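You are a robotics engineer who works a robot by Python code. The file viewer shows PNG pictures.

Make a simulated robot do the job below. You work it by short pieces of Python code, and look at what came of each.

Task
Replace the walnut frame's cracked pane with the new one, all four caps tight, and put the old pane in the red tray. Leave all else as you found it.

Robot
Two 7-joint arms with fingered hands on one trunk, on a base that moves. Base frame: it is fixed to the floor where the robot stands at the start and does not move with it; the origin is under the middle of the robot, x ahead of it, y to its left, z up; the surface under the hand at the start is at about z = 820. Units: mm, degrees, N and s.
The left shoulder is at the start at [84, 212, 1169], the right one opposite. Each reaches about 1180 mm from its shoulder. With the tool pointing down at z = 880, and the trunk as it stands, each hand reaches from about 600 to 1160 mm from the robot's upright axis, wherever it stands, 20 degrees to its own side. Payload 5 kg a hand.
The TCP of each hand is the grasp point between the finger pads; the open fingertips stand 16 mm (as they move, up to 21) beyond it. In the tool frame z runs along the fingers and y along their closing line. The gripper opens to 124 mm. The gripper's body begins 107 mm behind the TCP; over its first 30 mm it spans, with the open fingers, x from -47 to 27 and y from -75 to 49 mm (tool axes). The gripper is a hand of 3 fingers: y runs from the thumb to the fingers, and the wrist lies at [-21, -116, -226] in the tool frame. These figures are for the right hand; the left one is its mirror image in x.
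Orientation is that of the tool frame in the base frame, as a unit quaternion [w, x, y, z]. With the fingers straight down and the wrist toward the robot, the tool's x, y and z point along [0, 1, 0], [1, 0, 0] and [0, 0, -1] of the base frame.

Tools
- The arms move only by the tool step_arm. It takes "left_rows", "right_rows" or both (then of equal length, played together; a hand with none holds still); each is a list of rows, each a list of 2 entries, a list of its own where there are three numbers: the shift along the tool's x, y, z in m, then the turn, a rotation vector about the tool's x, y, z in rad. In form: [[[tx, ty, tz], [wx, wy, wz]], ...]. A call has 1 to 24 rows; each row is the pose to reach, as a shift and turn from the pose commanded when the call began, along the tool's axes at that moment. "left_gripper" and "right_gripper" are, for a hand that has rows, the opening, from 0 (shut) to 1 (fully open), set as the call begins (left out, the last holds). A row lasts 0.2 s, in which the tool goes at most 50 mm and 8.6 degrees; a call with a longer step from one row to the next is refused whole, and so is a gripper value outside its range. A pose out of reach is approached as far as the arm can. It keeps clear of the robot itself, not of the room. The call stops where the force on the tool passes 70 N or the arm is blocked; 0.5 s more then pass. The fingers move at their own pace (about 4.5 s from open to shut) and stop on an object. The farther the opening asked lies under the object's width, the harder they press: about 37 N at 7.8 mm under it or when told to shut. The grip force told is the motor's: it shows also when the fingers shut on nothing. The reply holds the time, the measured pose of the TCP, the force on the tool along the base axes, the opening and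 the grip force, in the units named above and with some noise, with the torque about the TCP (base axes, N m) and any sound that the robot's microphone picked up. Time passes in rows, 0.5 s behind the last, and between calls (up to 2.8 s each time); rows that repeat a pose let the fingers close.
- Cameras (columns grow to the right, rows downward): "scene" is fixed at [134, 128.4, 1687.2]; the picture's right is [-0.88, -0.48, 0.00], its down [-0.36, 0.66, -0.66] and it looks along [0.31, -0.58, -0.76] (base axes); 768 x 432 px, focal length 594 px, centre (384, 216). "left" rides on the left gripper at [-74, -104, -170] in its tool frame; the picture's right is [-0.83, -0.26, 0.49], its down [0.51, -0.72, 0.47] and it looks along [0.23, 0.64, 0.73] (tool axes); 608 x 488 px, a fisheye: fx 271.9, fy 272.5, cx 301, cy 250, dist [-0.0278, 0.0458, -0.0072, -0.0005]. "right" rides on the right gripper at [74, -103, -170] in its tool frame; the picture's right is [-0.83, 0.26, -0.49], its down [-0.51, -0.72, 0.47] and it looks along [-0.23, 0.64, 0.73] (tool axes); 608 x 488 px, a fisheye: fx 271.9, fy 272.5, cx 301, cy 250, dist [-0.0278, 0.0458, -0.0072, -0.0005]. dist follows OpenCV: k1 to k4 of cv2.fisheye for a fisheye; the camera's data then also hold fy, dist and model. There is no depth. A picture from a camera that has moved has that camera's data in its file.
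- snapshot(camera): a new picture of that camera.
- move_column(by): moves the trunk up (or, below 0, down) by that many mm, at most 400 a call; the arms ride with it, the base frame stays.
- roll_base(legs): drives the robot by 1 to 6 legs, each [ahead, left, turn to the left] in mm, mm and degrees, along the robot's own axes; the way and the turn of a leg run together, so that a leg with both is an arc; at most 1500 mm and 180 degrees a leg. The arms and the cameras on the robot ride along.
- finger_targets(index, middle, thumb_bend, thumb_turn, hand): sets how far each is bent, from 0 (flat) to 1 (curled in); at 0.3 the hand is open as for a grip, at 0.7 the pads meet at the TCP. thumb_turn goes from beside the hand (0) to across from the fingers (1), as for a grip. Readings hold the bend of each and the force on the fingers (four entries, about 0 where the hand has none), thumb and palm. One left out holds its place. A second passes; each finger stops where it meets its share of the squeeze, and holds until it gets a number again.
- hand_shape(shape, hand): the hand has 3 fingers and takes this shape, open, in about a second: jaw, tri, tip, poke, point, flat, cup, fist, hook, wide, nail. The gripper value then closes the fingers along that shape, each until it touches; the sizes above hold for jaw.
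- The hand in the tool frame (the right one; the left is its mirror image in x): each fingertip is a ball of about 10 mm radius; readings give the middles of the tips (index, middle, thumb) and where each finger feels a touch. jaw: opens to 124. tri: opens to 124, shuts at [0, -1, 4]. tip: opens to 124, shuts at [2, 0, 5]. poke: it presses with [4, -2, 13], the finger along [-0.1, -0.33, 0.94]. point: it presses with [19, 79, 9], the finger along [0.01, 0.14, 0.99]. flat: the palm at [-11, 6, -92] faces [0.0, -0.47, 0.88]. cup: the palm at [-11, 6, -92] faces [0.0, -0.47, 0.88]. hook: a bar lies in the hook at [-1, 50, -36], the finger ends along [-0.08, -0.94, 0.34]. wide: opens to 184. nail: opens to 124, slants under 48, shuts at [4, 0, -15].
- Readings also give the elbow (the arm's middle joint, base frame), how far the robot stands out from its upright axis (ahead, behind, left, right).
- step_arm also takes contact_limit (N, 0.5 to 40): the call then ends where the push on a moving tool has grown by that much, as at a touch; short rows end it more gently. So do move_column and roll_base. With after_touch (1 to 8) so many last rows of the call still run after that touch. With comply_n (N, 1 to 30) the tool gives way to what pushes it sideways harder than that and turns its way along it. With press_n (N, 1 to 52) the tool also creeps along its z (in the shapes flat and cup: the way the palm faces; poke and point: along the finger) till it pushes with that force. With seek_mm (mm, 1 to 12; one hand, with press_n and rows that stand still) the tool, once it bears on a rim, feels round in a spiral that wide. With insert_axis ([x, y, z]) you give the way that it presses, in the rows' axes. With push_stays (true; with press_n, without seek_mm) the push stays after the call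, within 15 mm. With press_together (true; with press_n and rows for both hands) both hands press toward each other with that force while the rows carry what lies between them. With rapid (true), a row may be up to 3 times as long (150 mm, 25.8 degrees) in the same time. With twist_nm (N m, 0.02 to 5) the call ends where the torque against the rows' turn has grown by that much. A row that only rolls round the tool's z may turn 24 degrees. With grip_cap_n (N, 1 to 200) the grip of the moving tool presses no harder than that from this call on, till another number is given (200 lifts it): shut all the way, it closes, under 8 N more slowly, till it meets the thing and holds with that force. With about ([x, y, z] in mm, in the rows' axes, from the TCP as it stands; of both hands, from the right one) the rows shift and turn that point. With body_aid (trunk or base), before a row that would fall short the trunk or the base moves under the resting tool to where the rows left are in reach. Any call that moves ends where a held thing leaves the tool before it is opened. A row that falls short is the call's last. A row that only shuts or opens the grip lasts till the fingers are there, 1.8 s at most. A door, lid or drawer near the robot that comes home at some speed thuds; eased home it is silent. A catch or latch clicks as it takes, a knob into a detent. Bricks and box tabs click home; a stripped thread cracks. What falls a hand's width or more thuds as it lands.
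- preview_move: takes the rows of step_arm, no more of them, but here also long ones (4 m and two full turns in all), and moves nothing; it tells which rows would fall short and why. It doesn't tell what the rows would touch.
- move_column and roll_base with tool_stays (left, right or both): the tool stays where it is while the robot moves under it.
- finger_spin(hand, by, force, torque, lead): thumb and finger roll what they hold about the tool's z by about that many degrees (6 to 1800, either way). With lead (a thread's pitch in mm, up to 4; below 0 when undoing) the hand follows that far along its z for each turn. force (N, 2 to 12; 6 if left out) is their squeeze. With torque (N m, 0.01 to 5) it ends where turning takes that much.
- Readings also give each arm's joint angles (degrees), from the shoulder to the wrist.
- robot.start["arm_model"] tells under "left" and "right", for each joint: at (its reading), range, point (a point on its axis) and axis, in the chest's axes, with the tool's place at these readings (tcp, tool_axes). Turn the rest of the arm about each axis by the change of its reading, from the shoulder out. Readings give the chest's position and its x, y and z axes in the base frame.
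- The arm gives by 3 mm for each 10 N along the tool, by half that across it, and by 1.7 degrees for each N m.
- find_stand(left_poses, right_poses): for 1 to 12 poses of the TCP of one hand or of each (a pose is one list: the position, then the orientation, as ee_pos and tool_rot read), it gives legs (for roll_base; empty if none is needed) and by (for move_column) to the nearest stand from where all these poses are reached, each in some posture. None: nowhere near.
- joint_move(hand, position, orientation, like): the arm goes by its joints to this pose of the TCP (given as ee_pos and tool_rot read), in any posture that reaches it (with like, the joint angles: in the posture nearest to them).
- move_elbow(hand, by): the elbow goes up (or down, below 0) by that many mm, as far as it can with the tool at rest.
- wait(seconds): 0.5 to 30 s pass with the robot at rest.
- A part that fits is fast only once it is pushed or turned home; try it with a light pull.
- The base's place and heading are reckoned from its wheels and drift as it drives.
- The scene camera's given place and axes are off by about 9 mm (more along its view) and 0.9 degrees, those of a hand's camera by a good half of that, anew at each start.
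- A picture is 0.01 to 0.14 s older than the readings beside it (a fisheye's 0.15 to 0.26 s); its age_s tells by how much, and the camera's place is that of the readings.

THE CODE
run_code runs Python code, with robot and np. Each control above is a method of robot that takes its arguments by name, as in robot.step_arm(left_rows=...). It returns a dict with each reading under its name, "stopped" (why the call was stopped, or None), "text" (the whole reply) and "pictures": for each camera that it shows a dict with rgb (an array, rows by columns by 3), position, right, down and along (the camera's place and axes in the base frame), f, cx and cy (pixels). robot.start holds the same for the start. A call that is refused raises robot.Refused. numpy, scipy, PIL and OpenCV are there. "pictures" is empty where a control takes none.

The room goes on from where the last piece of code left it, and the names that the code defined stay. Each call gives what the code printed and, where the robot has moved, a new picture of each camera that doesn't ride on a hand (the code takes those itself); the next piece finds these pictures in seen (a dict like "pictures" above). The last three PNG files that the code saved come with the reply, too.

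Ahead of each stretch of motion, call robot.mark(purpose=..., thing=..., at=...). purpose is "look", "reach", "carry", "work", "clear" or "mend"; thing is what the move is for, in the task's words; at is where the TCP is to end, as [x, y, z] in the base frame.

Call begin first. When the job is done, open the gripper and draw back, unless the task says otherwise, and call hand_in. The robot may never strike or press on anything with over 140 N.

Request:
begin()

```text
The code runs in /workdir/runs/start0.
t: 0.0
left_ee_pos: [863.1, -5.1, 1073.7]
left_tool_rot: [0.0, 0.707, 0.707, -0.001]
left_contact_force: [1.0, 0.5, -0.2]
left_torque: [0.0, 0.01, 0.0]
left_gripper_width: 123.8
left_grasp_force: 0.1
left_shape: jaw
left_bend: [0.3, 0.3, 0.3, 0.97]
left_finger forces: [0.1, 0.1, 0.0, 0.0, 0.0, 0.0]
left_fingertips: [[-8.7, 71.3, 4.1], [16.2, 71.2, 4.6], [0.2, -71.4, 1.6]]
left_joint angles: [96.5, 6.7, -32.5, 89.9, 20.9, -109.4, 34.5]
left_elbow: [527.3, 247.9, 991.6]
right_ee_pos: [459.5, -518.5, 980.7]
right_tool_rot: [0.0, 0.707, 0.707, 0.0]
right_contact_force: [-0.2, -0.1, 0.7]
right_torque: [0.01, 0.02, 0.01]
right_gripper_width: 123.5
right_grasp_force: 0.0
right_shape: jaw
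right_bend: [0.3, 0.3, 0.3, 0.97]
right_finger forces: [0.0, 0.0, 0.1, 0.0, 0.0, 0.1]
right_fingertips: [[9.0, 70.9, 4.7], [-16.4, 72.5, 5.7], [0.0, -71.8, 2.2]]
right_joint angles: [39.3, 144.9, -45.6, 134.9, 35.9, 0.4, 89.1]
right_elbow: [63.1, -506.0, 1545.1]
trunk travel left (down, up): [-362.0, 201.0]
robot x, y, heading: [1.2, -0.8, -0.2]
stands out: [958.0, 282.0, 331.0, 614.0]
chest position: [67.3, 0.4, 1179.7]
chest axes: [[0.8488, 0.0, -0.5287], [0.0, 1.0, 0.0], [0.5287, 0.0, 0.8488]]
at 0 s; pictures: scene
```

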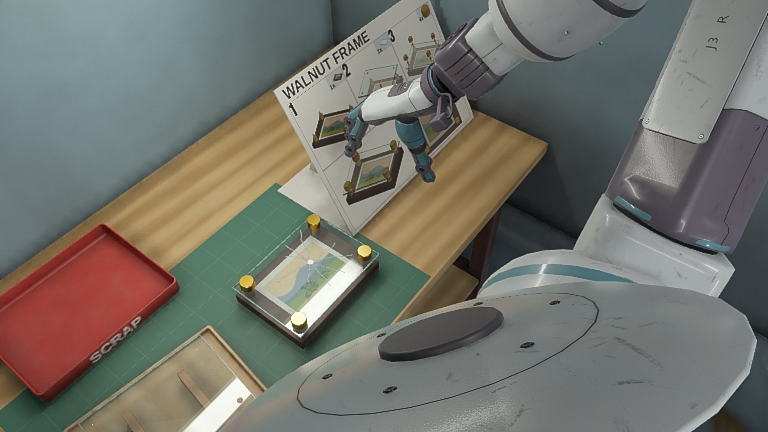

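```python
from PIL import Image
import cv2, json
print(robot.start.keys())
print(robot.start['arm_model'])
P={}
for c in ['scene','left','right']:
    r=robot.snapshot(camera=c)
    p=r['pictures'][c]
    P[c]=p
    print(c,{k:v for k,v in p.items() if k!='rgb'})
    im=Image.fromarray(p['rgb']); im=im.resize((im.width*2,im.height*2),Image.LANCZOS); im.save(c+'.png')
```

```text
dict_keys(['stopped', 'text', 't', 'left_ee_pos', 'left_tool_rot', 'left_contact_force', 'left_torque', 'left_gripper_width', 'left_grasp_force', 'left_shape', 'left_bend', 'left_finger forces', 'left_fingertips', 'left_joint angles', 'left_elbow', 'right_ee_pos', 'right_tool_rot', 'right_contact_force', 'right_torque', 'right_gripper_width', 'right_grasp_force', 'right_shape', 'right_bend', 'right_finger forces', 'right_fingertips', 'right_joint angles', 'right_elbow', 'trunk travel left (down, up)', 'robot x, y, heading', 'stands out', 'chest position', 'chest axes', 'pictures', 'arm_model'])
{'left': {'at': [96.46, 6.7, -32.49, 89.9, 20.86, -109.45, 34.47], 'range': [[-66.0, 170.0], [-23.0, 147.0], [-147.0, 147.0], [2.0, 144.0], [-164.0, 164.0], [-115.0, 115.0], [-172.0, 172.0]], 'point': [[20.0, 127.9, 0.0], [20.0, 211.7, 0.0], [161.6, 228.5, 16.0], [490.9, 248.4, 83.8], [522.0, 177.3, 207.2], [512.8, 17.1, 461.1], [564.1, 17.1, 441.3]], 'axis': [[0.0, -1.0, 0.0], [-0.1125, 0.0, 0.9936], [-0.9869, -0.1167, -0.1118], [0.1583, -0.8377, -0.5227], [0.0308, 0.5333, -0.8454], [-0.2034, -0.8247, -0.5277], [-0.933, -0.0001, 0.3598]], 'slides': [False, False, False, False, False, False, False], 'tcp': [730.3, -4.2, 330.9], 'tool_axes': [[-0.0003, 1.0, -0.0004], [0.8489, 0.0004, 0.5286], [0.5286, -0.0002, -0.8489]]}, 'right': {'at': [39.26, 144.91, -45.58, 134.92, 35.87, 0.44, 89.1], 'range': [[-66.0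, 170.0], [-23.0, 147.0], [-147.0, 147.0], [2.0, 144.0], [-164.0, 164.0], [-115.0, 115.0], [-172.0, 172.0]], 'point': [[20.0, -128.0, 0.0], [20.0, -211.7, 0.0], [-54.3, -294.2, 90.9], [-198.9, -507.7, 307.6], [-59.9, -538.3, 276.2], [220.4, -540.7, 168.4], [271.7, -540.7, 148.6]], 'axis': [[0.0, -1.0, 0.0], [-0.7743, 0.0, -0.6328], [-0.5178, -0.5748, 0.6336], [0.2985, 0.5727, 0.7635], [0.9333, -0.008, -0.3589], [0.3588, -0.0163, 0.9333], [0.9334, -0.0002, -0.3588]], 'slides': [False, False, False, False, False, False, False], 'tcp': [438.0, -519.4, 38.4], 'tool_axes': [[0.0004, 1.0, 0.0005], [0.8483, -0.0006, 0.5295], [0.5295, 0.0002, -0.8483]]}}
scene {'position': array([ 134. ,  128.4, 1687.2]), 'right': array([-0.8799, -0.4752,  0.    ]), 'down': array([-0.3589,  0.6646, -0.6553]), 'along': array([ 0.3114, -0.5766, -0.7554]), 'f': 593.5, 'cx': 384.0, 'cy': 216.0, 'age_s': 0.103}
left {'position': array([ 758.2,  -78.5, 1243.2]), 'right': array([-0.2619, -0.8304, -0.4919]), 'down': array([-0.7221,  0.5068, -0.4709]), 'along': array([ 0.6402,  0.2318, -0.7323]), 'f': 271.9, 'cx': 301.0, 'cy': 250.0, 'fy': 272.5, 'dist': array([-0.0278,  0.0458, -0.0072, -0.0005]), 'model': 'fisheye', 'age_s': 0.226}
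right {'position': array([ 356. , -445.2, 1151.2]), 'right': array([ 0.2608, -0.831 ,  0.4913]), 'down': array([-0.7213, -0.506 , -0.4728]), 'along': array([ 0.6415, -0.2311, -0.7315]), 'f': 271.9, 'cx': 301.0, 'cy': 250.0, 'fy': 272.5, 'dist': array([-0.0278,  0.0458, -0.0072, -0.0005]), 'model': 'fisheye', 'age_s': 0.154}
at 0 s; pictures: scene.png, left.png, right.png
```

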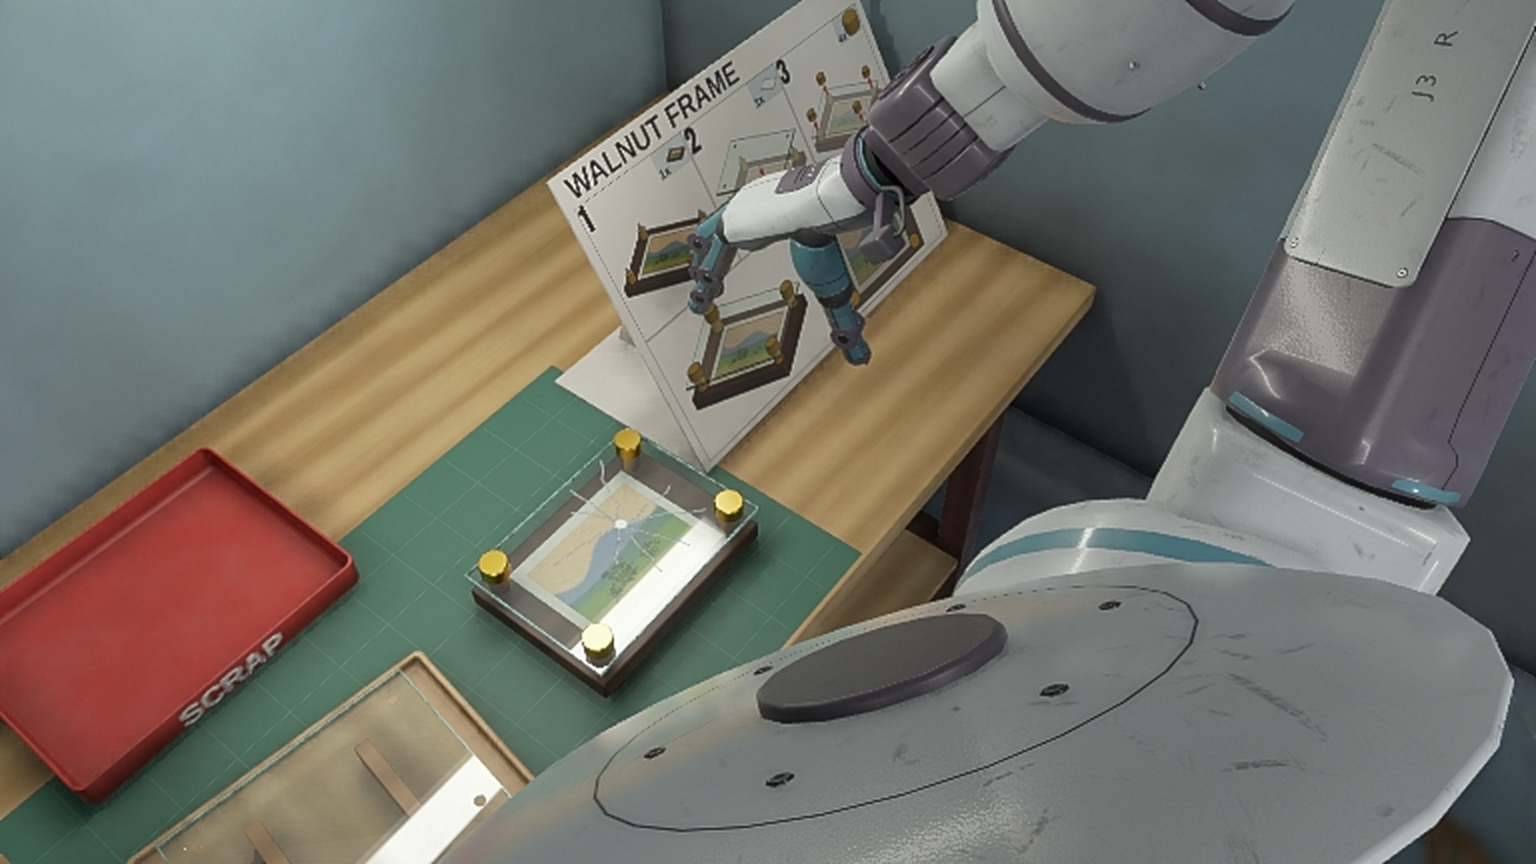

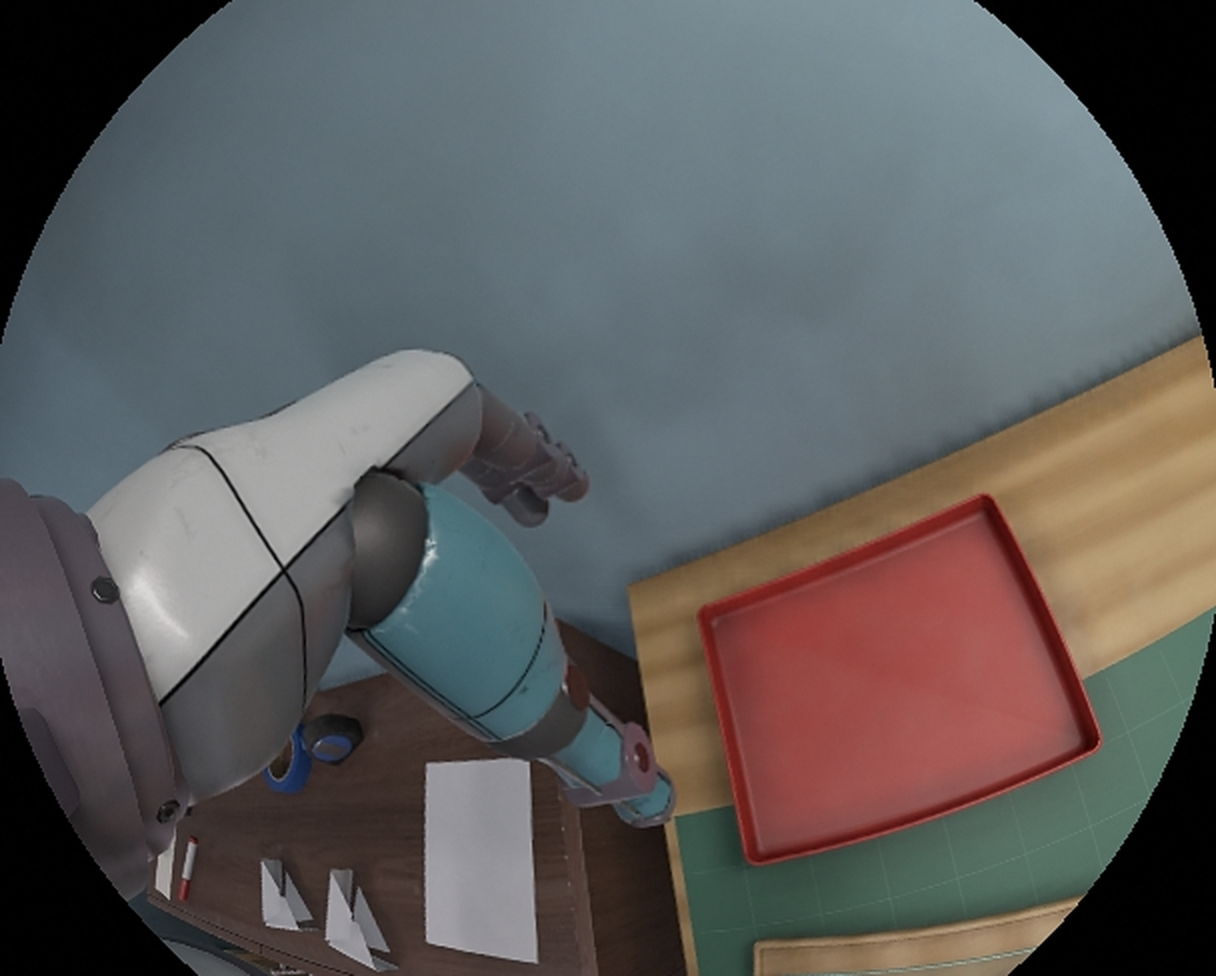

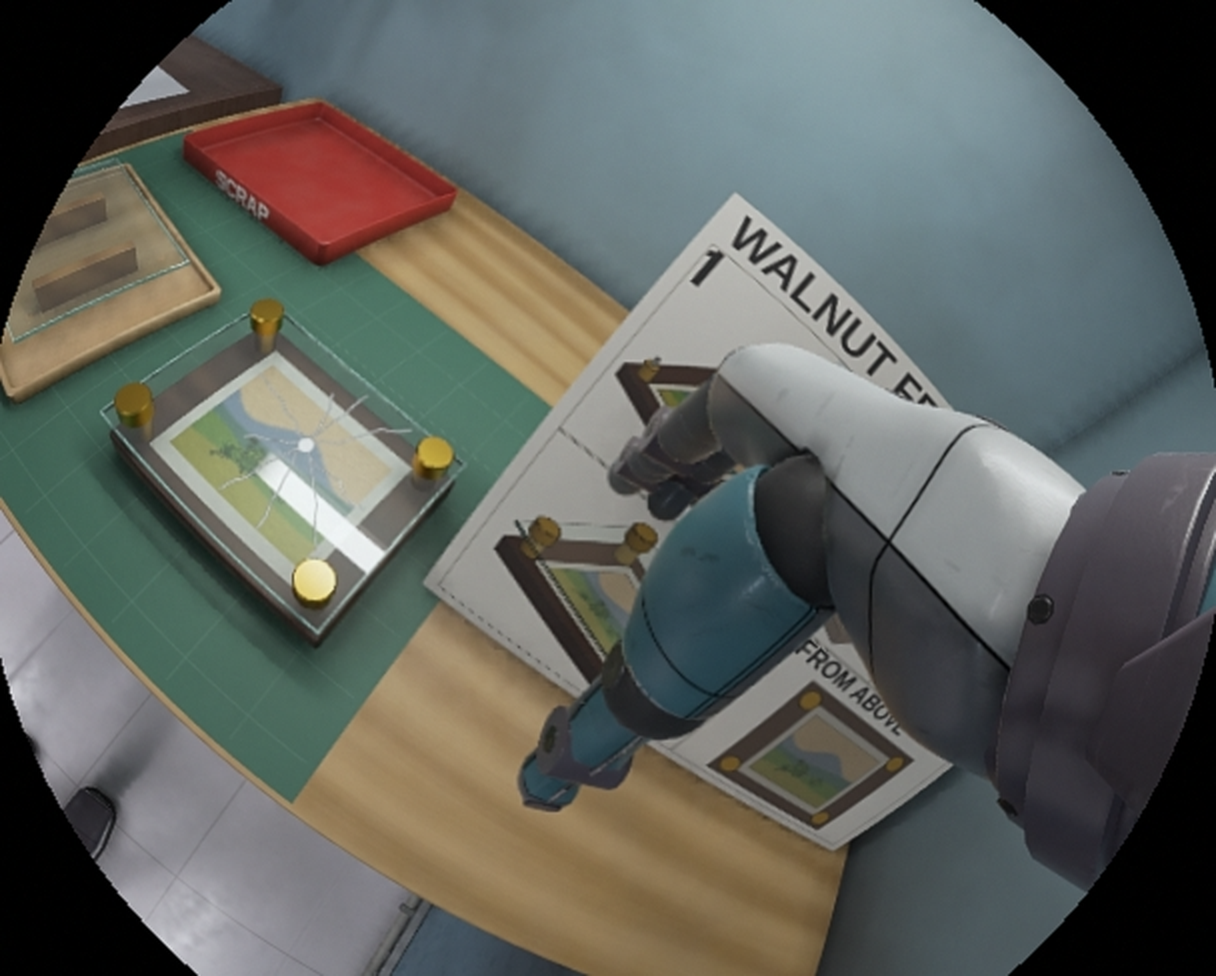

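```python
from scipy.spatial.transform import Rotation as Rot
def snap(c,n=1):
    ims=[]
    for i in range(n):
        r=robot.snapshot(camera=c); p=r['pictures'][c]; ims.append(p['rgb'].astype(float))
    p=dict(p); p['rgb']=np.clip(np.mean(ims,0)+.5,0,255).astype(np.uint8); p['reply']={k:v for k,v in r.items() if k!='pictures'}
    return p
def ray(p,uv):
    u,v=uv
    if p.get('model')=='fisheye':
        K=np.array([[p['f'],0,p['cx']],[0,p['fy'],p['cy']],[0,0,1.]])
        x=(u-p['cx'])/p['f']; y=(v-p['cy'])/p['fy']
        td=np.hypot(x,y); k=p['dist']; t=td
        for i in range(20):
            t=t-(t*(1+k[0]*t**2+k[1]*t**4+k[2]*t**6+k[3]*t**8)-td)/(1+3*k[0]*t**2+5*k[1]*t**4+7*k[2]*t**6+9*k[3]*t**8)
        d=np.array([np.sin(t)*x/td,np.sin(t)*y/td,np.cos(t)])
    else:
        d=np.array([(u-p['cx'])/p['f'],(v-p['cy'])/p['f'],1.]); d/=np.linalg.norm(d)
    return d[0]*p['right']+d[1]*p['down']+d[2]*p['along']
def proj(p,X):
    X=np.asarray(X,float)-p['position']
    x=X@p['right'];y=X@p['down'];z=X@p['along']
    if p.get('model')=='fisheye':
        r=np.hypot(x,y)+1e-9;t=np.arctan2(r,z);k=p['dist']
        td=t*(1+k[0]*t**2+k[1]*t**4+k[2]*t**6+k[3]*t**8)
        return np.stack([p['cx']+p['f']*td*x/r,p['cy']+p['fy']*td*y/r],-1)
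    return np.stack([p['cx']+p['f']*x/z,p['cy']+p['f']*y/z],-1)
def onz(p,uv,z):
    d=ray(p,uv); return p['position']+d*(z-p['position'][2])/d[2]
def tri(obs):
    A=np.zeros((3,3));b=np.zeros(3)
    for p,uv in obs:
        d=ray(p,uv);M=np.eye(3)-np.outer(d,d);A+=M;b+=M@p['position']
    X=np.linalg.solve(A,b)
    return X,[np.round(proj(p,X)-uv,1) for p,uv in obs]
from PIL import ImageDraw
def crop(p,box,s,name,pts=None,grid=True):
    x0,y0,x1,y1=box
    im=Image.fromarray(p['rgb']).crop(box).resize(((x1-x0)*s,(y1-y0)*s),Image.BICUBIC)
    d=ImageDraw.Draw(im)
    if grid:
        st=10 if s>=6 else 20
        for x in range((x0//st+1)*st,x1,st):
            X=(x-x0+.5)*s; d.line([X,0,X,6],fill='yellow'); d.text((X-8,7),str(x),fill='yellow')
        for y in range((y0//st+1)*st,y1,st):
            Y=(y-y0+.5)*s; d.line([0,Y,6,Y],fill='yellow'); d.text((8,Y-5),str(y),fill='yellow')
    if pts is not None:
        for u,v in pts:
            X=(u-x0+.5)*s;Y=(v-y0+.5)*s; d.ellipse([X-1.2,Y-1.2,X+1.2,Y+1.2],fill='magenta')
    im.save(name)
def ortho(p,xr,yr,z,s,name=None,step=20):
    # image up = +x, image left = +y
    xs=xr[1]-(np.arange(int((xr[1]-xr[0])*s))+.5)/s; ys=yr[1]-(np.arange(int((yr[1]-yr[0])*s))+.5)/s
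    X,Y=np.meshgrid(xs,ys,indexing='ij'); uv=proj(p,np.stack([X,Y,np.full_like(X,z)],-1)).astype(np.float32)
    a=cv2.remap(p['rgb'],uv[...,0],uv[...,1],cv2.INTER_CUBIC)
    im=Image.fromarray(a); d=ImageDraw.Draw(im)
    for x in range(int(np.ceil(xr[0]/step))*step,int(xr[1]),step):
        Yp=(xr[1]-x)*s; d.line([0,Yp,6,Yp],fill='yellow'); d.text((8,Yp-5),str(x),fill='yellow')
    for y in range(int(np.ceil(yr[0]/step))*step,int(yr[1]),step):
        Xp=(yr[1]-y)*s; d.line([Xp,0,Xp,6],fill='yellow'); d.text((Xp-10,8),str(y),fill='yellow')
    if name: im.save(name)
    return im
np.set_printoptions(precision=2,suppress=True,linewidth=150)
S0=snap('scene',6);R0=snap('right',6);L0=snap('left',4)
crop(S0,(220,195,400,355),7,'a.png')
crop(R0,(35,135,250,335),6,'b.png')
crop(S0,(265,0,485,240),5,'c.png')
print(S0['reply'].keys())
```

```text
dict_keys(['stopped', 'text', 'taken'])
at 0 s; pictures: a.png, b.png, c.png
```

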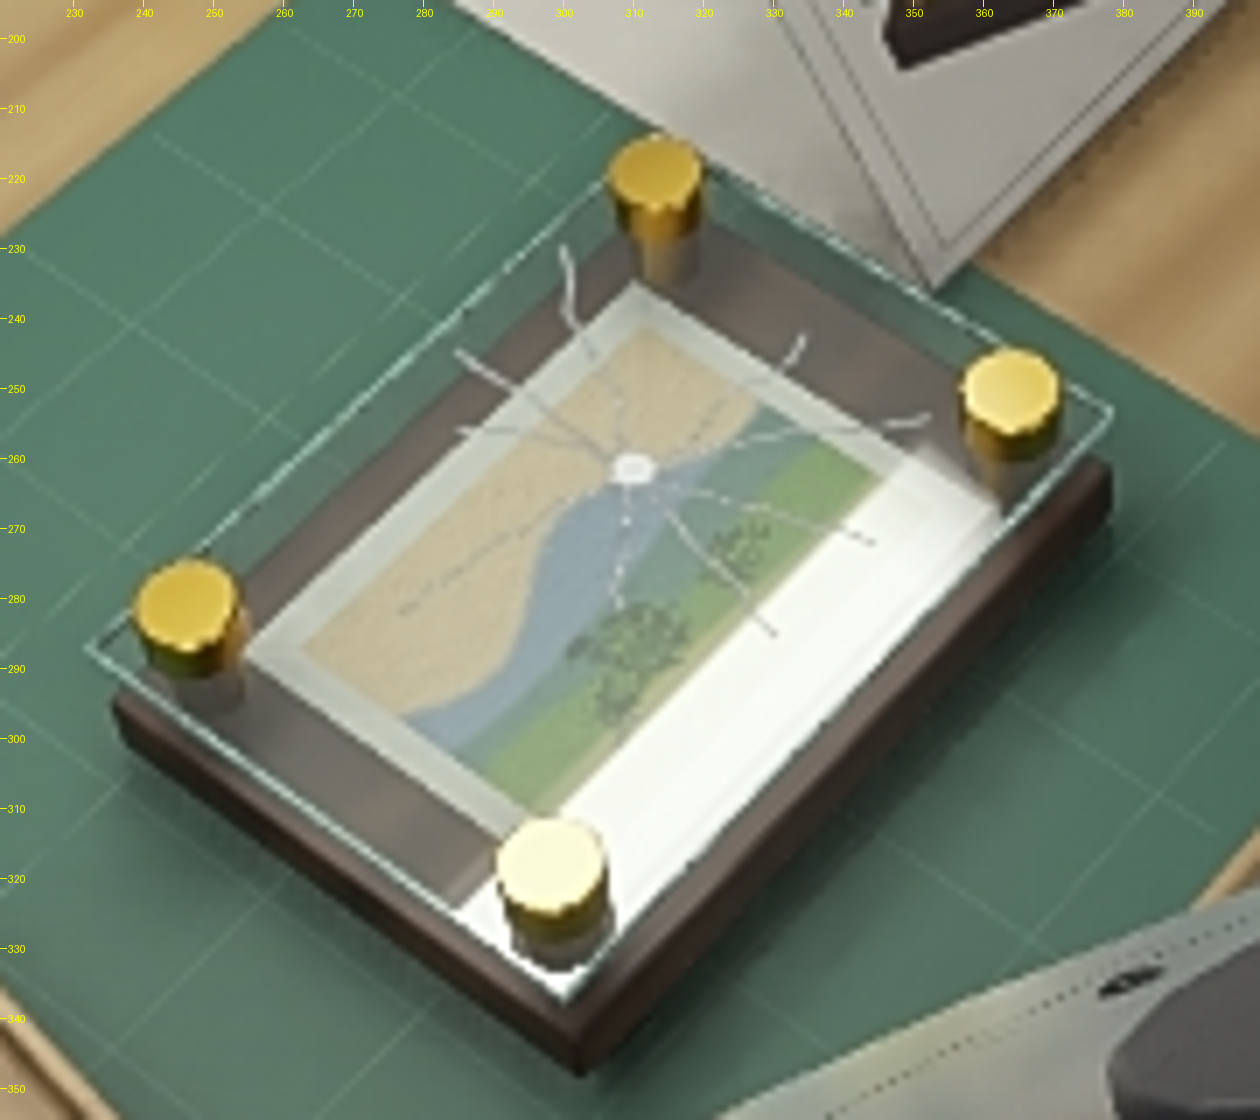

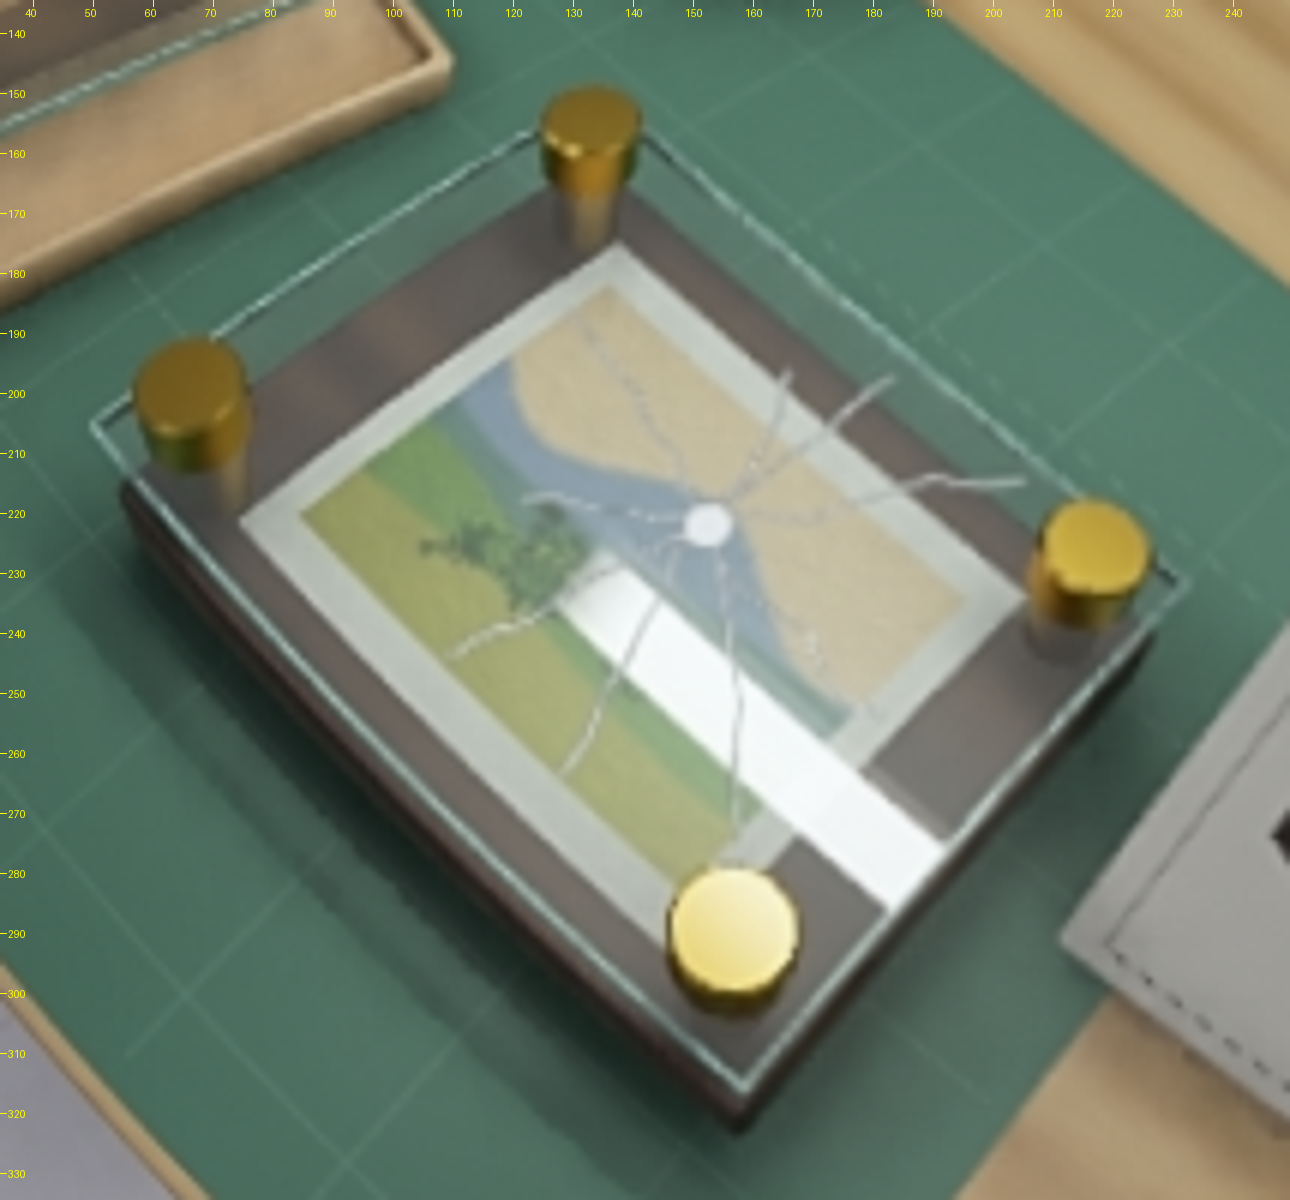

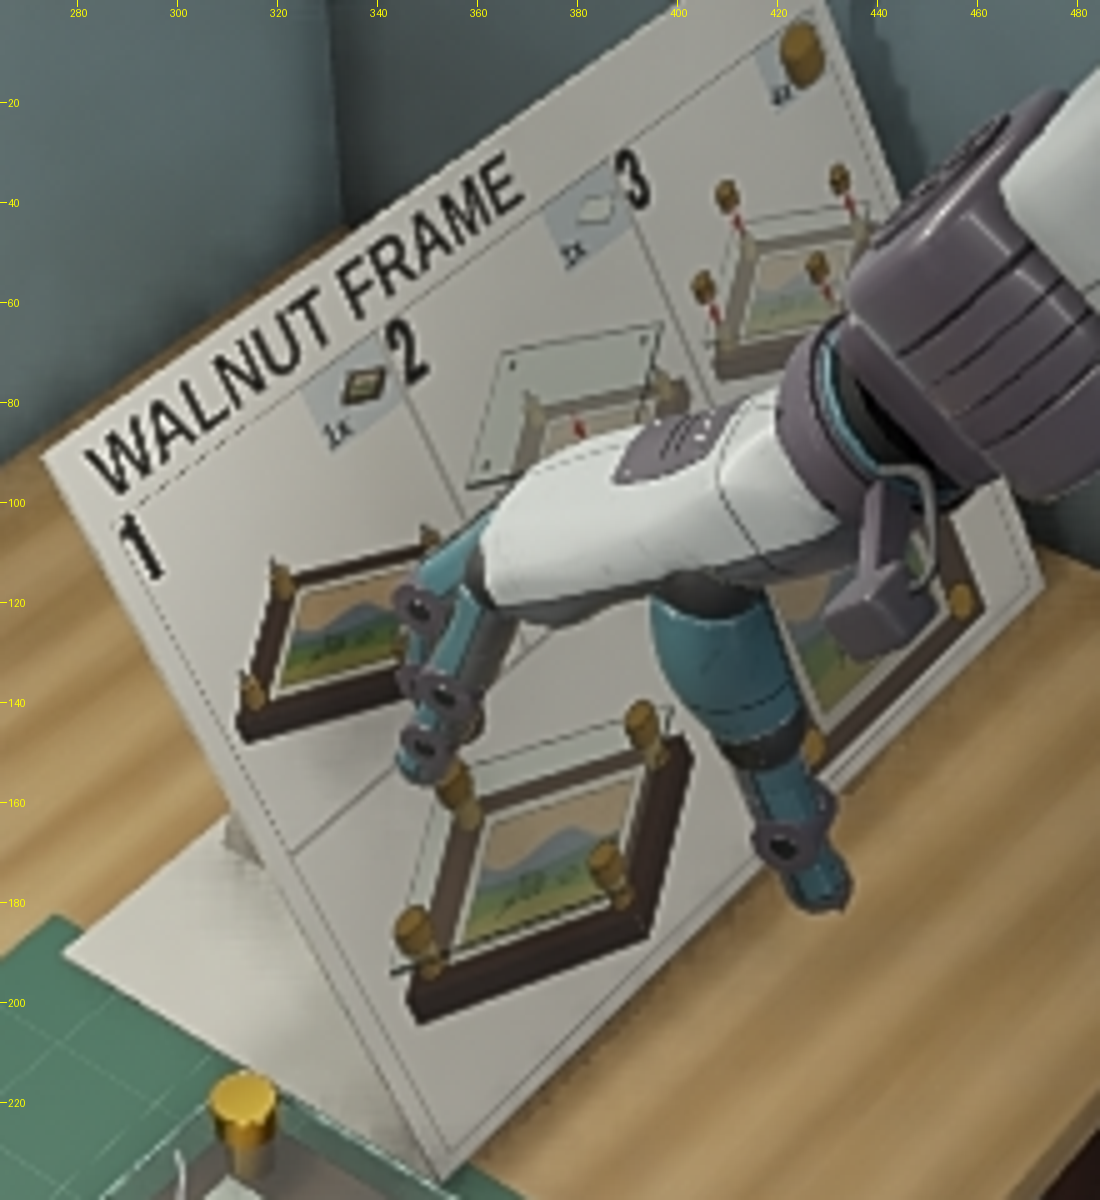

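```python
def c2p(box,s,X,Y): return np.array([box[0]+X/s-.5,box[1]+Y/s-.5])
sa=lambda X,Y:c2p((220,195),7,X,Y); rb=lambda X,Y:c2p((35,135),6,X,Y)
pairs={'capFL':(sa(188,604),rb(591,121)),'capFR':(sa(657,171),rb(1094,546)),'capNR':(sa(1011,390),rb(734,929)),'capNL':(sa(551,863),rb(190,386)),
'paneNR':(sa(1112,410),rb(744,1087)),'paneNL':(sa(565,996),rb(92,424)),'chip':(sa(633,468),rb(708,525)),'card':(sa(932,292),rb(1059,938)),
'picFL':(sa(243,655),rb(618,242)),'picFR':(sa(636,281),rb(1027,597)),'baseNRtop':(sa(1111,467),rb(741,1110))}
for k,(a,b) in pairs.items():
    print(k,*tri([(S0,a),(R0,b)]))
print(onz(S0,sa(86,648),862),onz(R0,rb(1187,585),862))
ortho(S0,(250,1000),(-900,150),822,1.3,'a.png',50)
ortho(R0,(250,1000),(-900,150),822,1.3,'b.png',50)
ortho(L0,(250,1000),(-900,150),822,1.3,'c.png',50)
```

```text
capFL [ 595.8  -256.32  873.64] [array([2.3, 2.8]), array([ 2.9, -3.1])]
capFR [ 568.43 -419.3   876.4 ] [array([2.6, 3.4]), array([ 4.1, -4.4])]
capNR [ 452.64 -400.38  882.6 ] [array([3. , 1.8]), array([ 2.5, -5.2])]
capNL [ 481.28 -239.15  875.42] [array([2.5, 1.9]), array([ 2.4, -3.4])]
paneNR [ 431.97 -414.15  872.51] [array([3.1, 1.5]), array([ 2. , -5.3])]
paneNL [ 466.14 -218.46  862.16] [array([2.2, 1.5]), array([ 1.8, -2.8])]
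chip [ 529.17 -345.84  864.14] [array([2.8, 2.6]), array([ 3.1, -4.2])]
card [ 507.65 -452.7   829.5 ] [array([2.9, 2.3]), array([ 2.7, -4.6])]
picFL [ 595.51 -267.54  838.97] [array([2.1, 2.4]), array([ 2.4, -2.7])]
picFR [ 571.78 -409.11  841.56] [array([2.7, 3.1]), array([ 3.5, -4.1])]
baseNRtop [ 432.75 -413.42  850.04] [array([2.7, 1.3]), array([ 1.6, -4.4])]
[ 622.95 -242.84  862.  ] [ 573.88 -438.79  862.  ]
at 0 s; pictures: a.png, b.png, c.png
```

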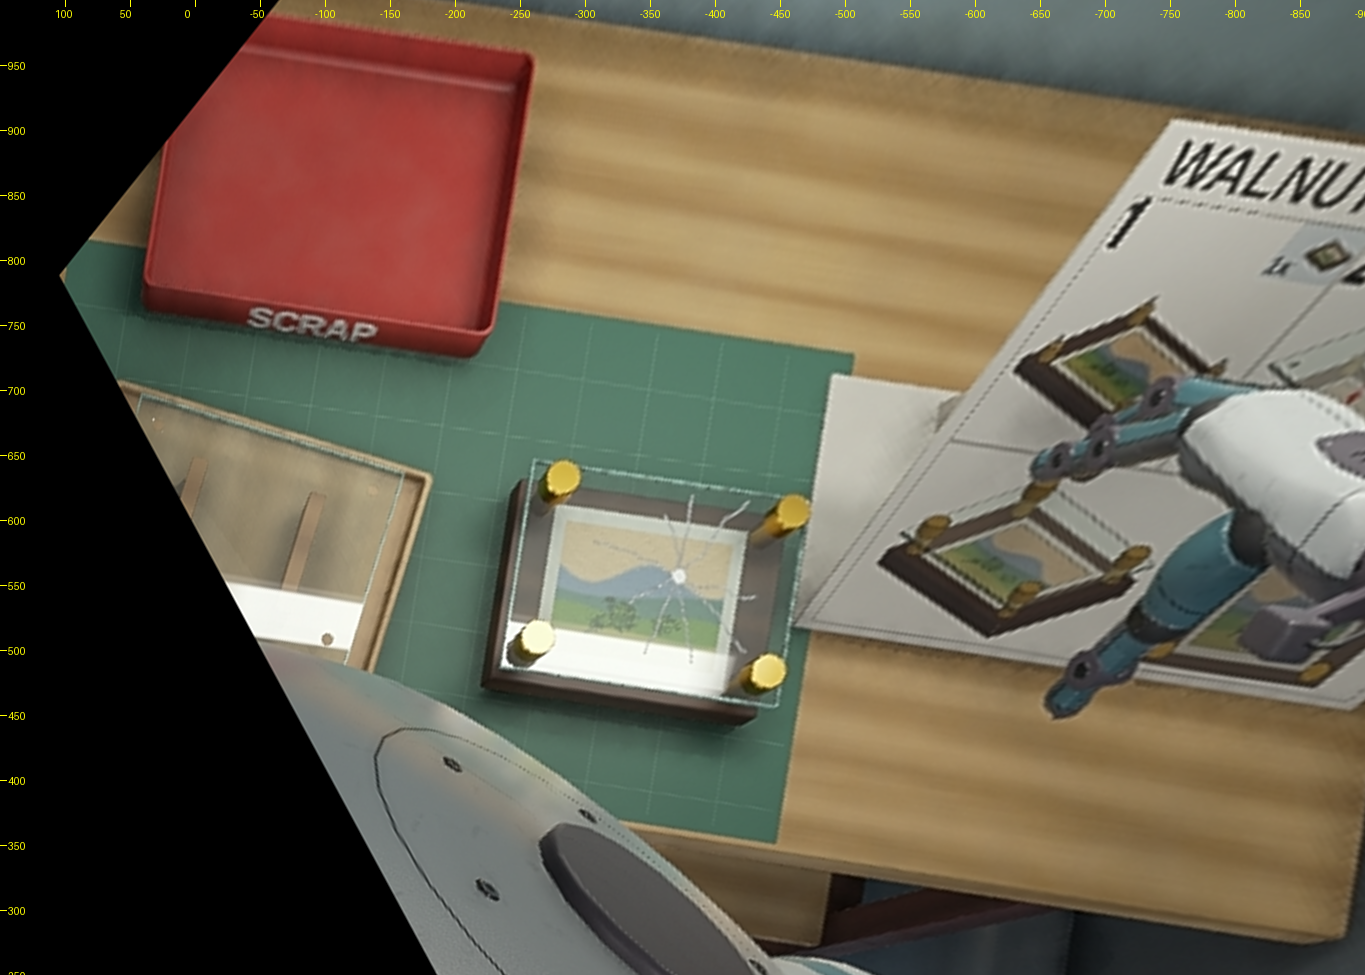

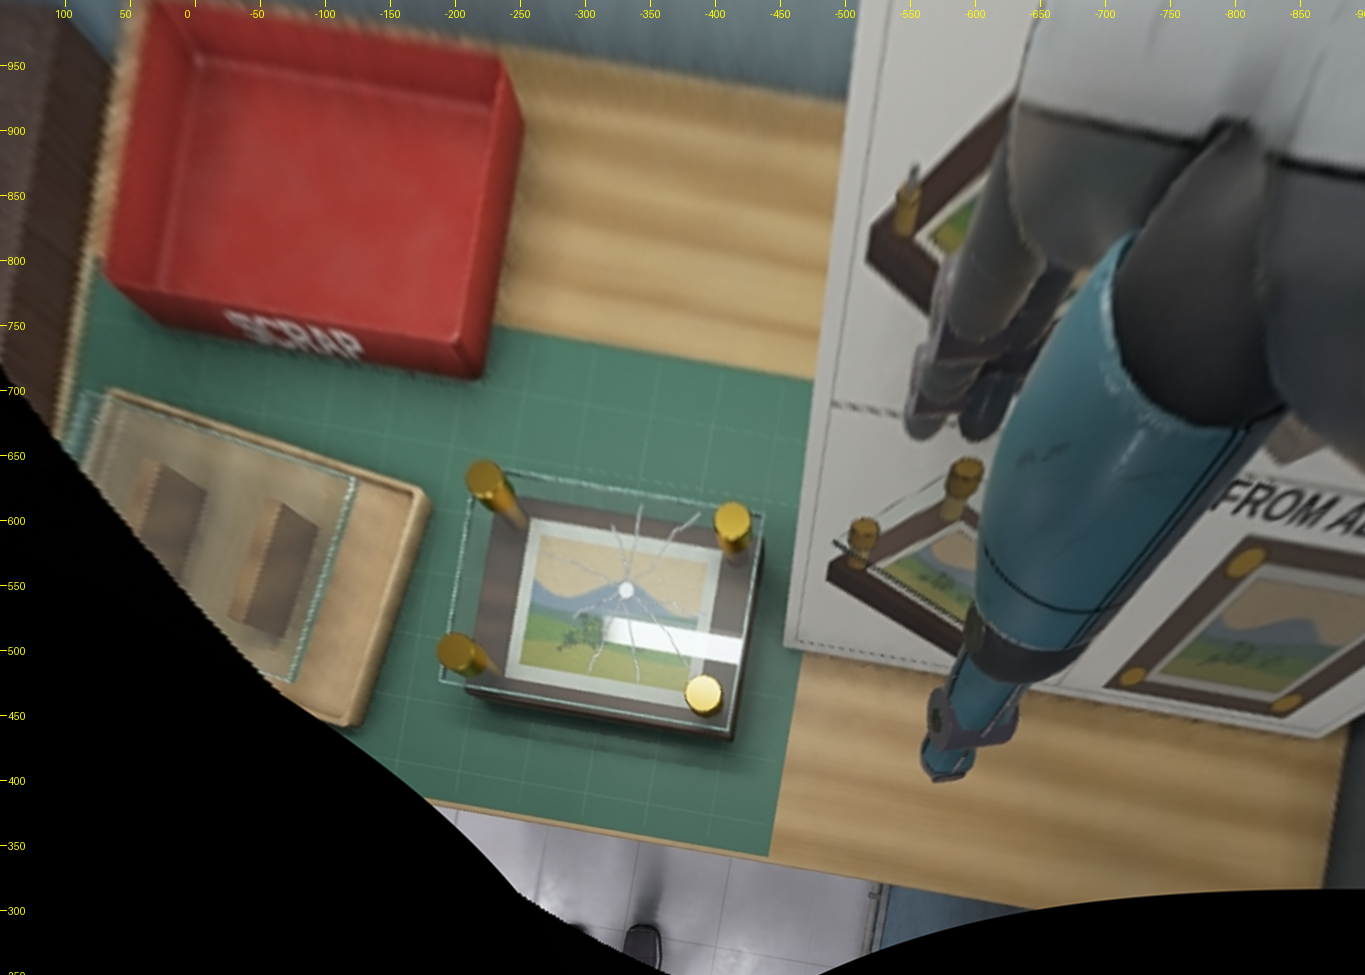

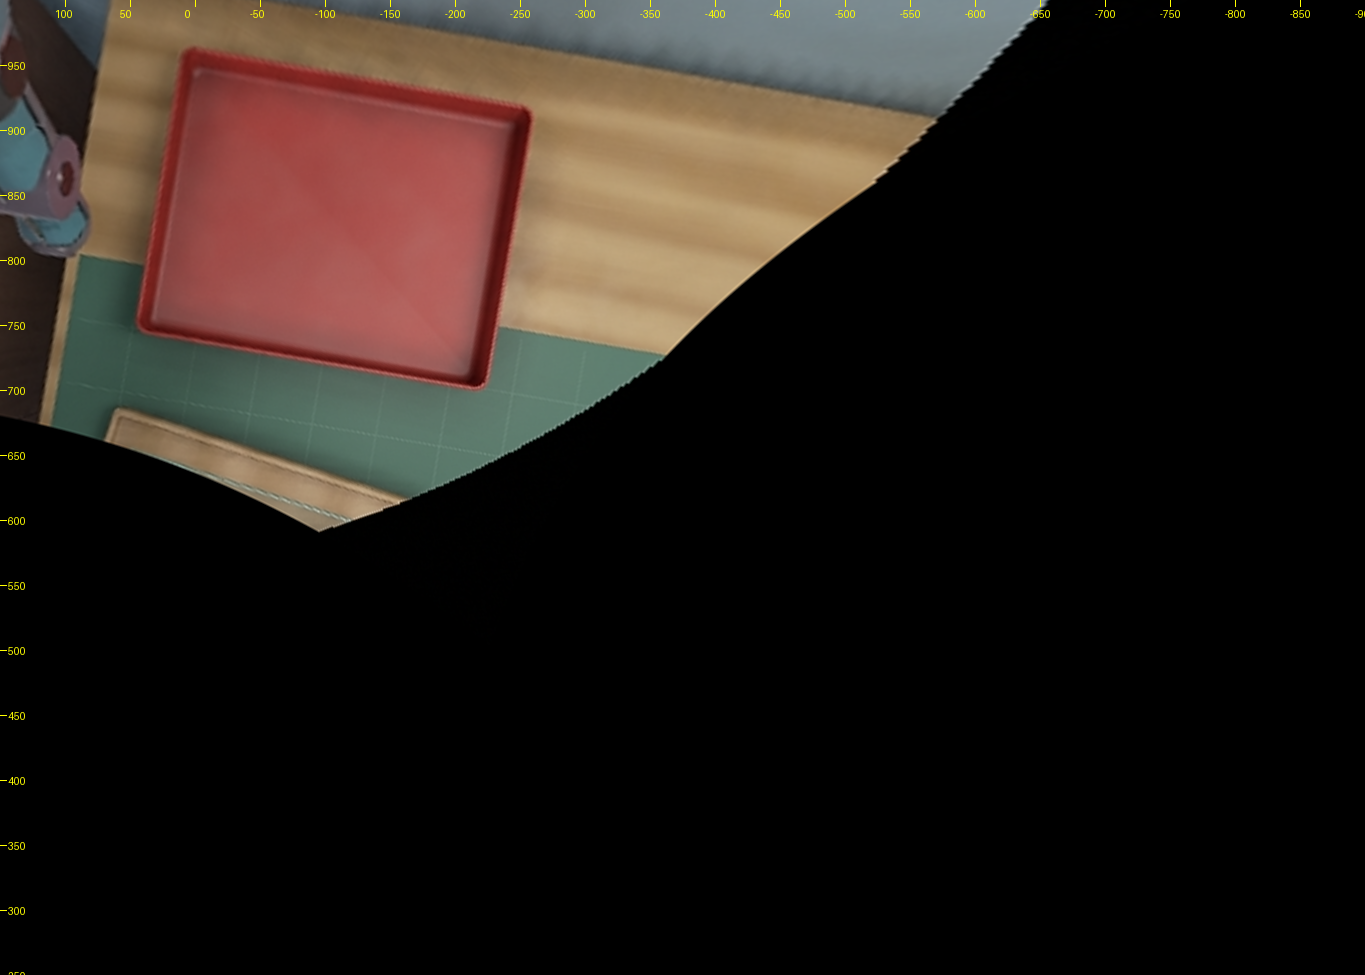

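```python
print('card top left',tri([(S0,np.array([272.5,90.7])),(R0,np.array([367,96]))]))
def Rdown(yaw,pitch=0,roll=0):
    # yaw: heading of tool y in base ; pitch about tool x, roll about tool y
    R=np.array([[0,1,0],[1,0,0],[0,0,-1.]]).T
    return Rot.from_euler('z',yaw,degrees=True).as_matrix()@R@Rot.from_euler('x',pitch,degrees=True).as_matrix()@Rot.from_euler('y',roll,degrees=True).as_matrix()
def q(R):
    x,y,z,w=Rot.from_matrix(R).as_quat(); return [float(w),float(x),float(y),float(z)]
def Rq(qq): return Rot.from_quat([qq[1],qq[2],qq[3],qq[0]]).as_matrix()
AM=robot.start['arm_model']
def fk(hand,j,chest=None,caxes=None):
    m=AM[hand]; chest=np.array(robot.start['chest position'] if chest is None else chest); C=np.array(robot.start['chest axes'] if caxes is None else caxes).T
    R=np.eye(3);t=np.zeros(3);pts=[]
    for i in range(7):
        p=np.array(m['point'][i]);a=np.array(m['axis'][i]);a=a/np.linalg.norm(a)
        pts.append(chest+C@(R@p+t))
        Ri=Rot.from_rotvec(a*np.radians(j[i]-m['at'][i])).as_matrix()
        t=t+R@(p-Ri@p);R=R@Ri
    return chest+C@(R@np.array(m['tcp'])+t), C@R@np.array(m['tool_axes']).T, np.array(pts)
for h in ['left','right']:
    print(fk(h,robot.start[h+'_joint angles']))
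caps0={'FL':[596,-256,872],'FR':[568,-419,872],'NR':[453,-400,872],'NL':[481,-239,872]}
for yaw in [-10,10,30,50,80]:
    poses=[list(v)+q(Rdown(yaw)) for v in caps0.values()]
    r=robot.find_stand(right_poses=poses); print('R',yaw,r['text'])
panes=[[525,-328,855]+q(Rdown(-10)),[560,-35,855]+q(Rdown(-17)),[830,-110,830]+q(Rdown(-10)),[525,-328,930]+q(Rdown(-10)),[560,-35,930]+q(Rdown(-17))]
print('R panes',robot.find_stand(right_poses=panes)['text'])
print('L panes',robot.find_stand(left_poses=panes)['text'])
for yaw in [-10,-30,-50,-80]:
    poses=[list(v)+q(Rdown(yaw)) for v in caps0.values()]
    r=robot.find_stand(left_poses=poses); print('L',yaw,r['text'])
```

```text
card top left (array([ 675.55, -484.33, 1078.11]), [array([-0.5,  3. ]), array([ 4.1, -0.7])])
(array([ 862.24,   -4.11, 1075.01]), array([[ 0.,  1.,  0.],
       [ 1., -0., -0.],
       [-0.,  0., -1.]]), array([[  84.28,  128.3 , 1169.13],
       [  84.28,  212.1 , 1169.13],
       [ 212.97,  228.9 , 1107.93],
       [ 528.4 ,  248.79,  991.6 ],
       [ 619.98,  177.67, 1079.95],
       [ 746.24,   17.43, 1300.38],
       [ 779.37,   17.38, 1256.49]]))
(array([ 459.52, -519.41,  980.92]), array([[ 0.,  1.,  0.],
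       [ 1., -0., -0.],
       [-0.,  0., -1.]]), array([[  84.28, -127.6 , 1169.13],
       [  84.28, -211.3 , 1169.13],
       [  69.19, -293.82, 1285.54],
       [  60.84, -507.37, 1545.88],
       [ 162.28, -538.02, 1445.81],
       [ 343.37, -540.5 , 1206.24],
       [ 376.47, -540.56, 1162.33]]))
R -10 legs: [[-75.0, 0.0, 0.0]]
by: 0.0
R 10 legs: []
by: 100.0
R 30 legs: []
by: 100.0
R 50 legs: []
by: 0.0
R 80 legs: []
by: 0.0
R panes legs: []
by: 100.0
L panes legs: []
by: 0.0
L -10 legs: []
by: 0.0
L -30 legs: []
by: 0.0
L -50 legs: []
by: 0.0
L -80 legs: []
by: 0.0
at 0 s; pictures: scene
```

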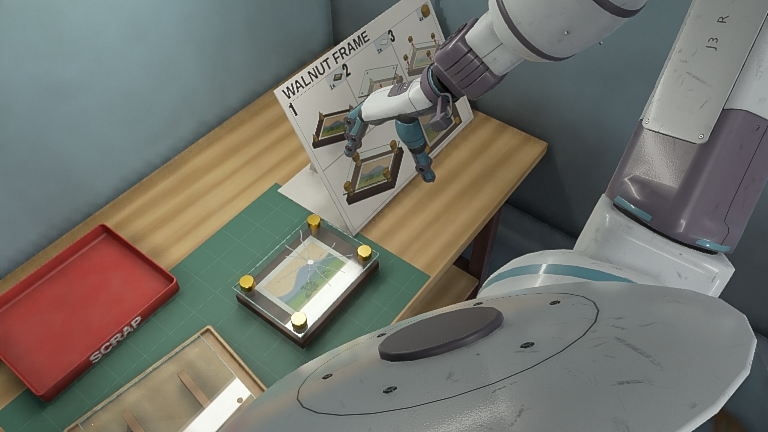

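```python
from scipy.optimize import least_squares
def ik(hand,pos,R,j0,chest=None,caxes=None,wm=1.0):
    rg=np.array(AM[hand]['range']); j0=np.clip(np.array(j0,float),rg[:,0]+.01,rg[:,1]-.01)
    def f(j):
        p,Rj,_=fk(hand,j,chest,caxes)
        mar=np.minimum(j-rg[:,0],rg[:,1]-j)
        return np.r_[p-pos,200*Rot.from_matrix(Rj@R.T).as_rotvec(),0.002*(j-j0),wm*0.02*np.maximum(0,20-mar)]
    s=least_squares(f,j0,bounds=(rg[:,0],rg[:,1]),max_nfev=60)
    j=s.x; e=np.linalg.norm(f(j)[:6]); mar=np.minimum(j-rg[:,0],rg[:,1]-j).min()
    return j,e,mar,fk(hand,j,chest,caxes)[2][3]
ch=np.array(robot.start['chest position'])
for dch in [(0,0,0),(0,0,120),(-120,0,60)]:
  print('chest',dch)
  for yaw in [20,50]:
    for k,v in caps0.items():
        j,e,m,el=ik('right',np.array(v),Rdown(yaw),robot.start['right_joint angles'],ch+dch)
        print(yaw,k,np.round(j),round(e,1),round(m),np.round(el))
  for h in ['right','left']:
    for p_ in panes[:3]+panes[4:]:
        j,e,m,el=ik(h,np.array(p_[:3]),Rq(p_[3:]),robot.start[h+'_joint angles'],ch+dch)
        print(h,p_[:3],np.round(j),round(e,1),round(m),np.round(el))
```

```text
chest (0, 0, 0)
20 FL [ -5. 128.  13. 134.  41. -29.  82.] 0.0 10 [ 294. -582. 1389.]
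20 FR [ 15. 128. -19. 128.  37.  -7.  75.] 0.0 16 [ 202. -594. 1434.]
20 NR [ 34. 126. -38. 142.  24. -12.  80.] 0.0 2 [ 105. -612. 1433.]
20 NL [-12. 103.  28. 144.  56. -47.  56.] 25.3 0 [ 195. -673. 1237.]
50 FL [ -3. 138.   4. 126.  -0.   3. 103.] 0.0 9 [ 317. -532. 1440.]
50 FR [ 11. 128. -16. 119.   1.  19.  88.] 0.0 19 [ 222. -592. 1426.]
50 NR [ 26. 129. -34. 133.   1.  13.  80.] 0.0 11 [ 141. -598. 1448.]
50 NL [  6. 129.  -3. 142.  40.  -9.  57.] 0.0 2 [ 248. -583. 1425.]
right [525, -328, 855] [  3. 127.  -1. 144.  30. -48. 115.] 0.0 0 [ 257. -593. 1403.]
right [560, -35, 855] [-52. 147.  70. 136.  50. -95. 123.] 0.0 0 [ 503. -444. 1201.]
right [830, -110, 830] [-50. 145.  65. 100.  53. -63.  90.] 0.0 2 [ 491. -461. 1212.]
right [560, -35, 930] [-46. 146.  76. 137.  59. -96. 120.] 0.0 1 [ 492. -452. 1247.]
left [525, -328, 855] [ 102.   -5.  -87.  107.   35. -104.   92.] 0.0 11 [ 531.  135. 1013.]
left [560, -35, 855] [  81.   30.  -62.  134.   30. -101.   61.] 0.0 10 [420. 422. 899.]
left [830, -110, 830] [ 79.   5. -43.  90.  15. -90.  35.] 0.0 25 [454. 229. 864.]
left [560, -35, 930] [  99.   32.  -69.  135.   44. -100.   71.] 0.0 9 [ 478.  439. 1015.]
chest (0, 0, 120)
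20 FL [-25. 128.  18. 129.  17. -32.  99.] 0.0 15 [ 357. -582. 1424.]
20 FR [ -1. 107.  -5. 123.  41. -19.  55.] 0.0 21 [ 188. -670. 1384.]
20 NR [ 28. 107. -41. 136.  16. -22.  74.] 0.0 8 [ 120. -675. 1408.]
20 NL [ 47.  76. -45. 143.  30. -58.  51.] 0.0 1 [ 146. -670. 1161.]
50 FL [-23. 130.  14. 121.  26.  -5.  66.] 0.0 17 [ 359. -575. 1440.]
50 FR [ -8. 123.  -8. 114.  18.  12.  64.] 0.0 24 [ 278. -614. 1464.]
50 NR [ 10. 117. -27. 128.  10.   5.  63.] 0.0 16 [ 189. -646. 1463.]
50 NL [-19. 119.  10. 136.  20. -17.  64.] 0.0 8 [ 291. -627. 1410.]
right [525, -328, 855] [ 42.  76. -38. 137.  24. -69.  75.] 0.0 7 [ 135. -670. 1158.]
right [560, -35, 855] [-66. 147.  67. 130.  35. -93. 123.] 2.8 0 [ 498. -444. 1217.]
right [830, -110, 830] [-60. 147.  64.  95.  43. -59.  94.] 0.0 0 [ 502. -445. 1257.]
right [560, -35, 930] [-58. 147.  69. 134.  44. -95. 123.] 0.0 0 [ 504. -444. 1276.]
left [525, -328, 855] [  71.   -6.  -74.  102.    2. -103.   67.] 0.0 12 [387. 128. 927.]
left [560, -35, 855] [ 55.  23. -50. 128.  11. -94.  42.] 0.0 16 [282. 377. 884.]
left [830, -110, 830] [ 73.   6. -46.  84.  12. -79.  36.] 0.0 29 [417. 235. 944.]
left [560, -35, 930] [  67.   25.  -54.  132.   20. -101.   49.] 0.0 12 [355. 391. 936.]
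chest (-120, 0, 60)
20 FL [-27. 130.  30. 115.  50. -26.  70.] 0.0 17 [ 253. -568. 1370.]
20 FR [-10. 129.   2. 111.  51.  -5.  64.] 0.0 18 [ 193. -581. 1431.]
20 NR [  5. 121. -11. 127.  28. -14.  80.] 0.0 17 [ 106. -624. 1428.]
20 NL [-18. 128.  19. 132.  29. -32.  91.] 0.0 12 [ 219. -580. 1400.]
50 FL [-28. 128.  32. 107. 116. -17. -21.] 0.0 19 [ 251. -574. 1357.]
50 FR [-14. 129.   5. 101.   1.  21.  90.] 0.0 18 [ 207. -581. 1415.]
50 NR [ -0. 128. -11. 118.  14.  13.  74.] 0.0 19 [ 147. -595. 1453.]
50 NL [-15. 133.  12. 124.  55.  -5.  43.] 0.0 14 [ 228. -558. 1431.]
right [525, -328, 855] [-19. 128.  17. 126.  34. -45. 109.] 0.0 18 [ 222. -581. 1394.]
right [560, -35, 855] [-60. 147.  73. 118.  44. -86. 110.] 0.0 0 [ 384. -443. 1203.]
right [830, -110, 830] [-66. 147.  81.  81.  48. -55.  75.] 26.9 0 [ 380. -442. 1165.]
right [560, -35, 930] [-50. 147.  71. 120.  53. -85. 110.] 0.0 0 [ 382. -443. 1276.]
left [525, -328, 855] [ 87.  -5. -73.  93.  18. -96.  68.] 0.0 18 [357. 137. 964.]
left [560, -35, 855] [ 66.  18. -43. 116.  19. -94.  35.] 0.0 21 [242. 338. 859.]
left [830, -110, 830] [ 86.  -1. -41.  62.  16. -72.  28.] 0.0 22 [365. 182. 967.]
left [560, -35, 930] [  75.   20.  -46.  119.   27. -100.   40.] 0.0 15 [295. 353. 912.]
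at 0 s; pictures: none, as the robot has not moved
```

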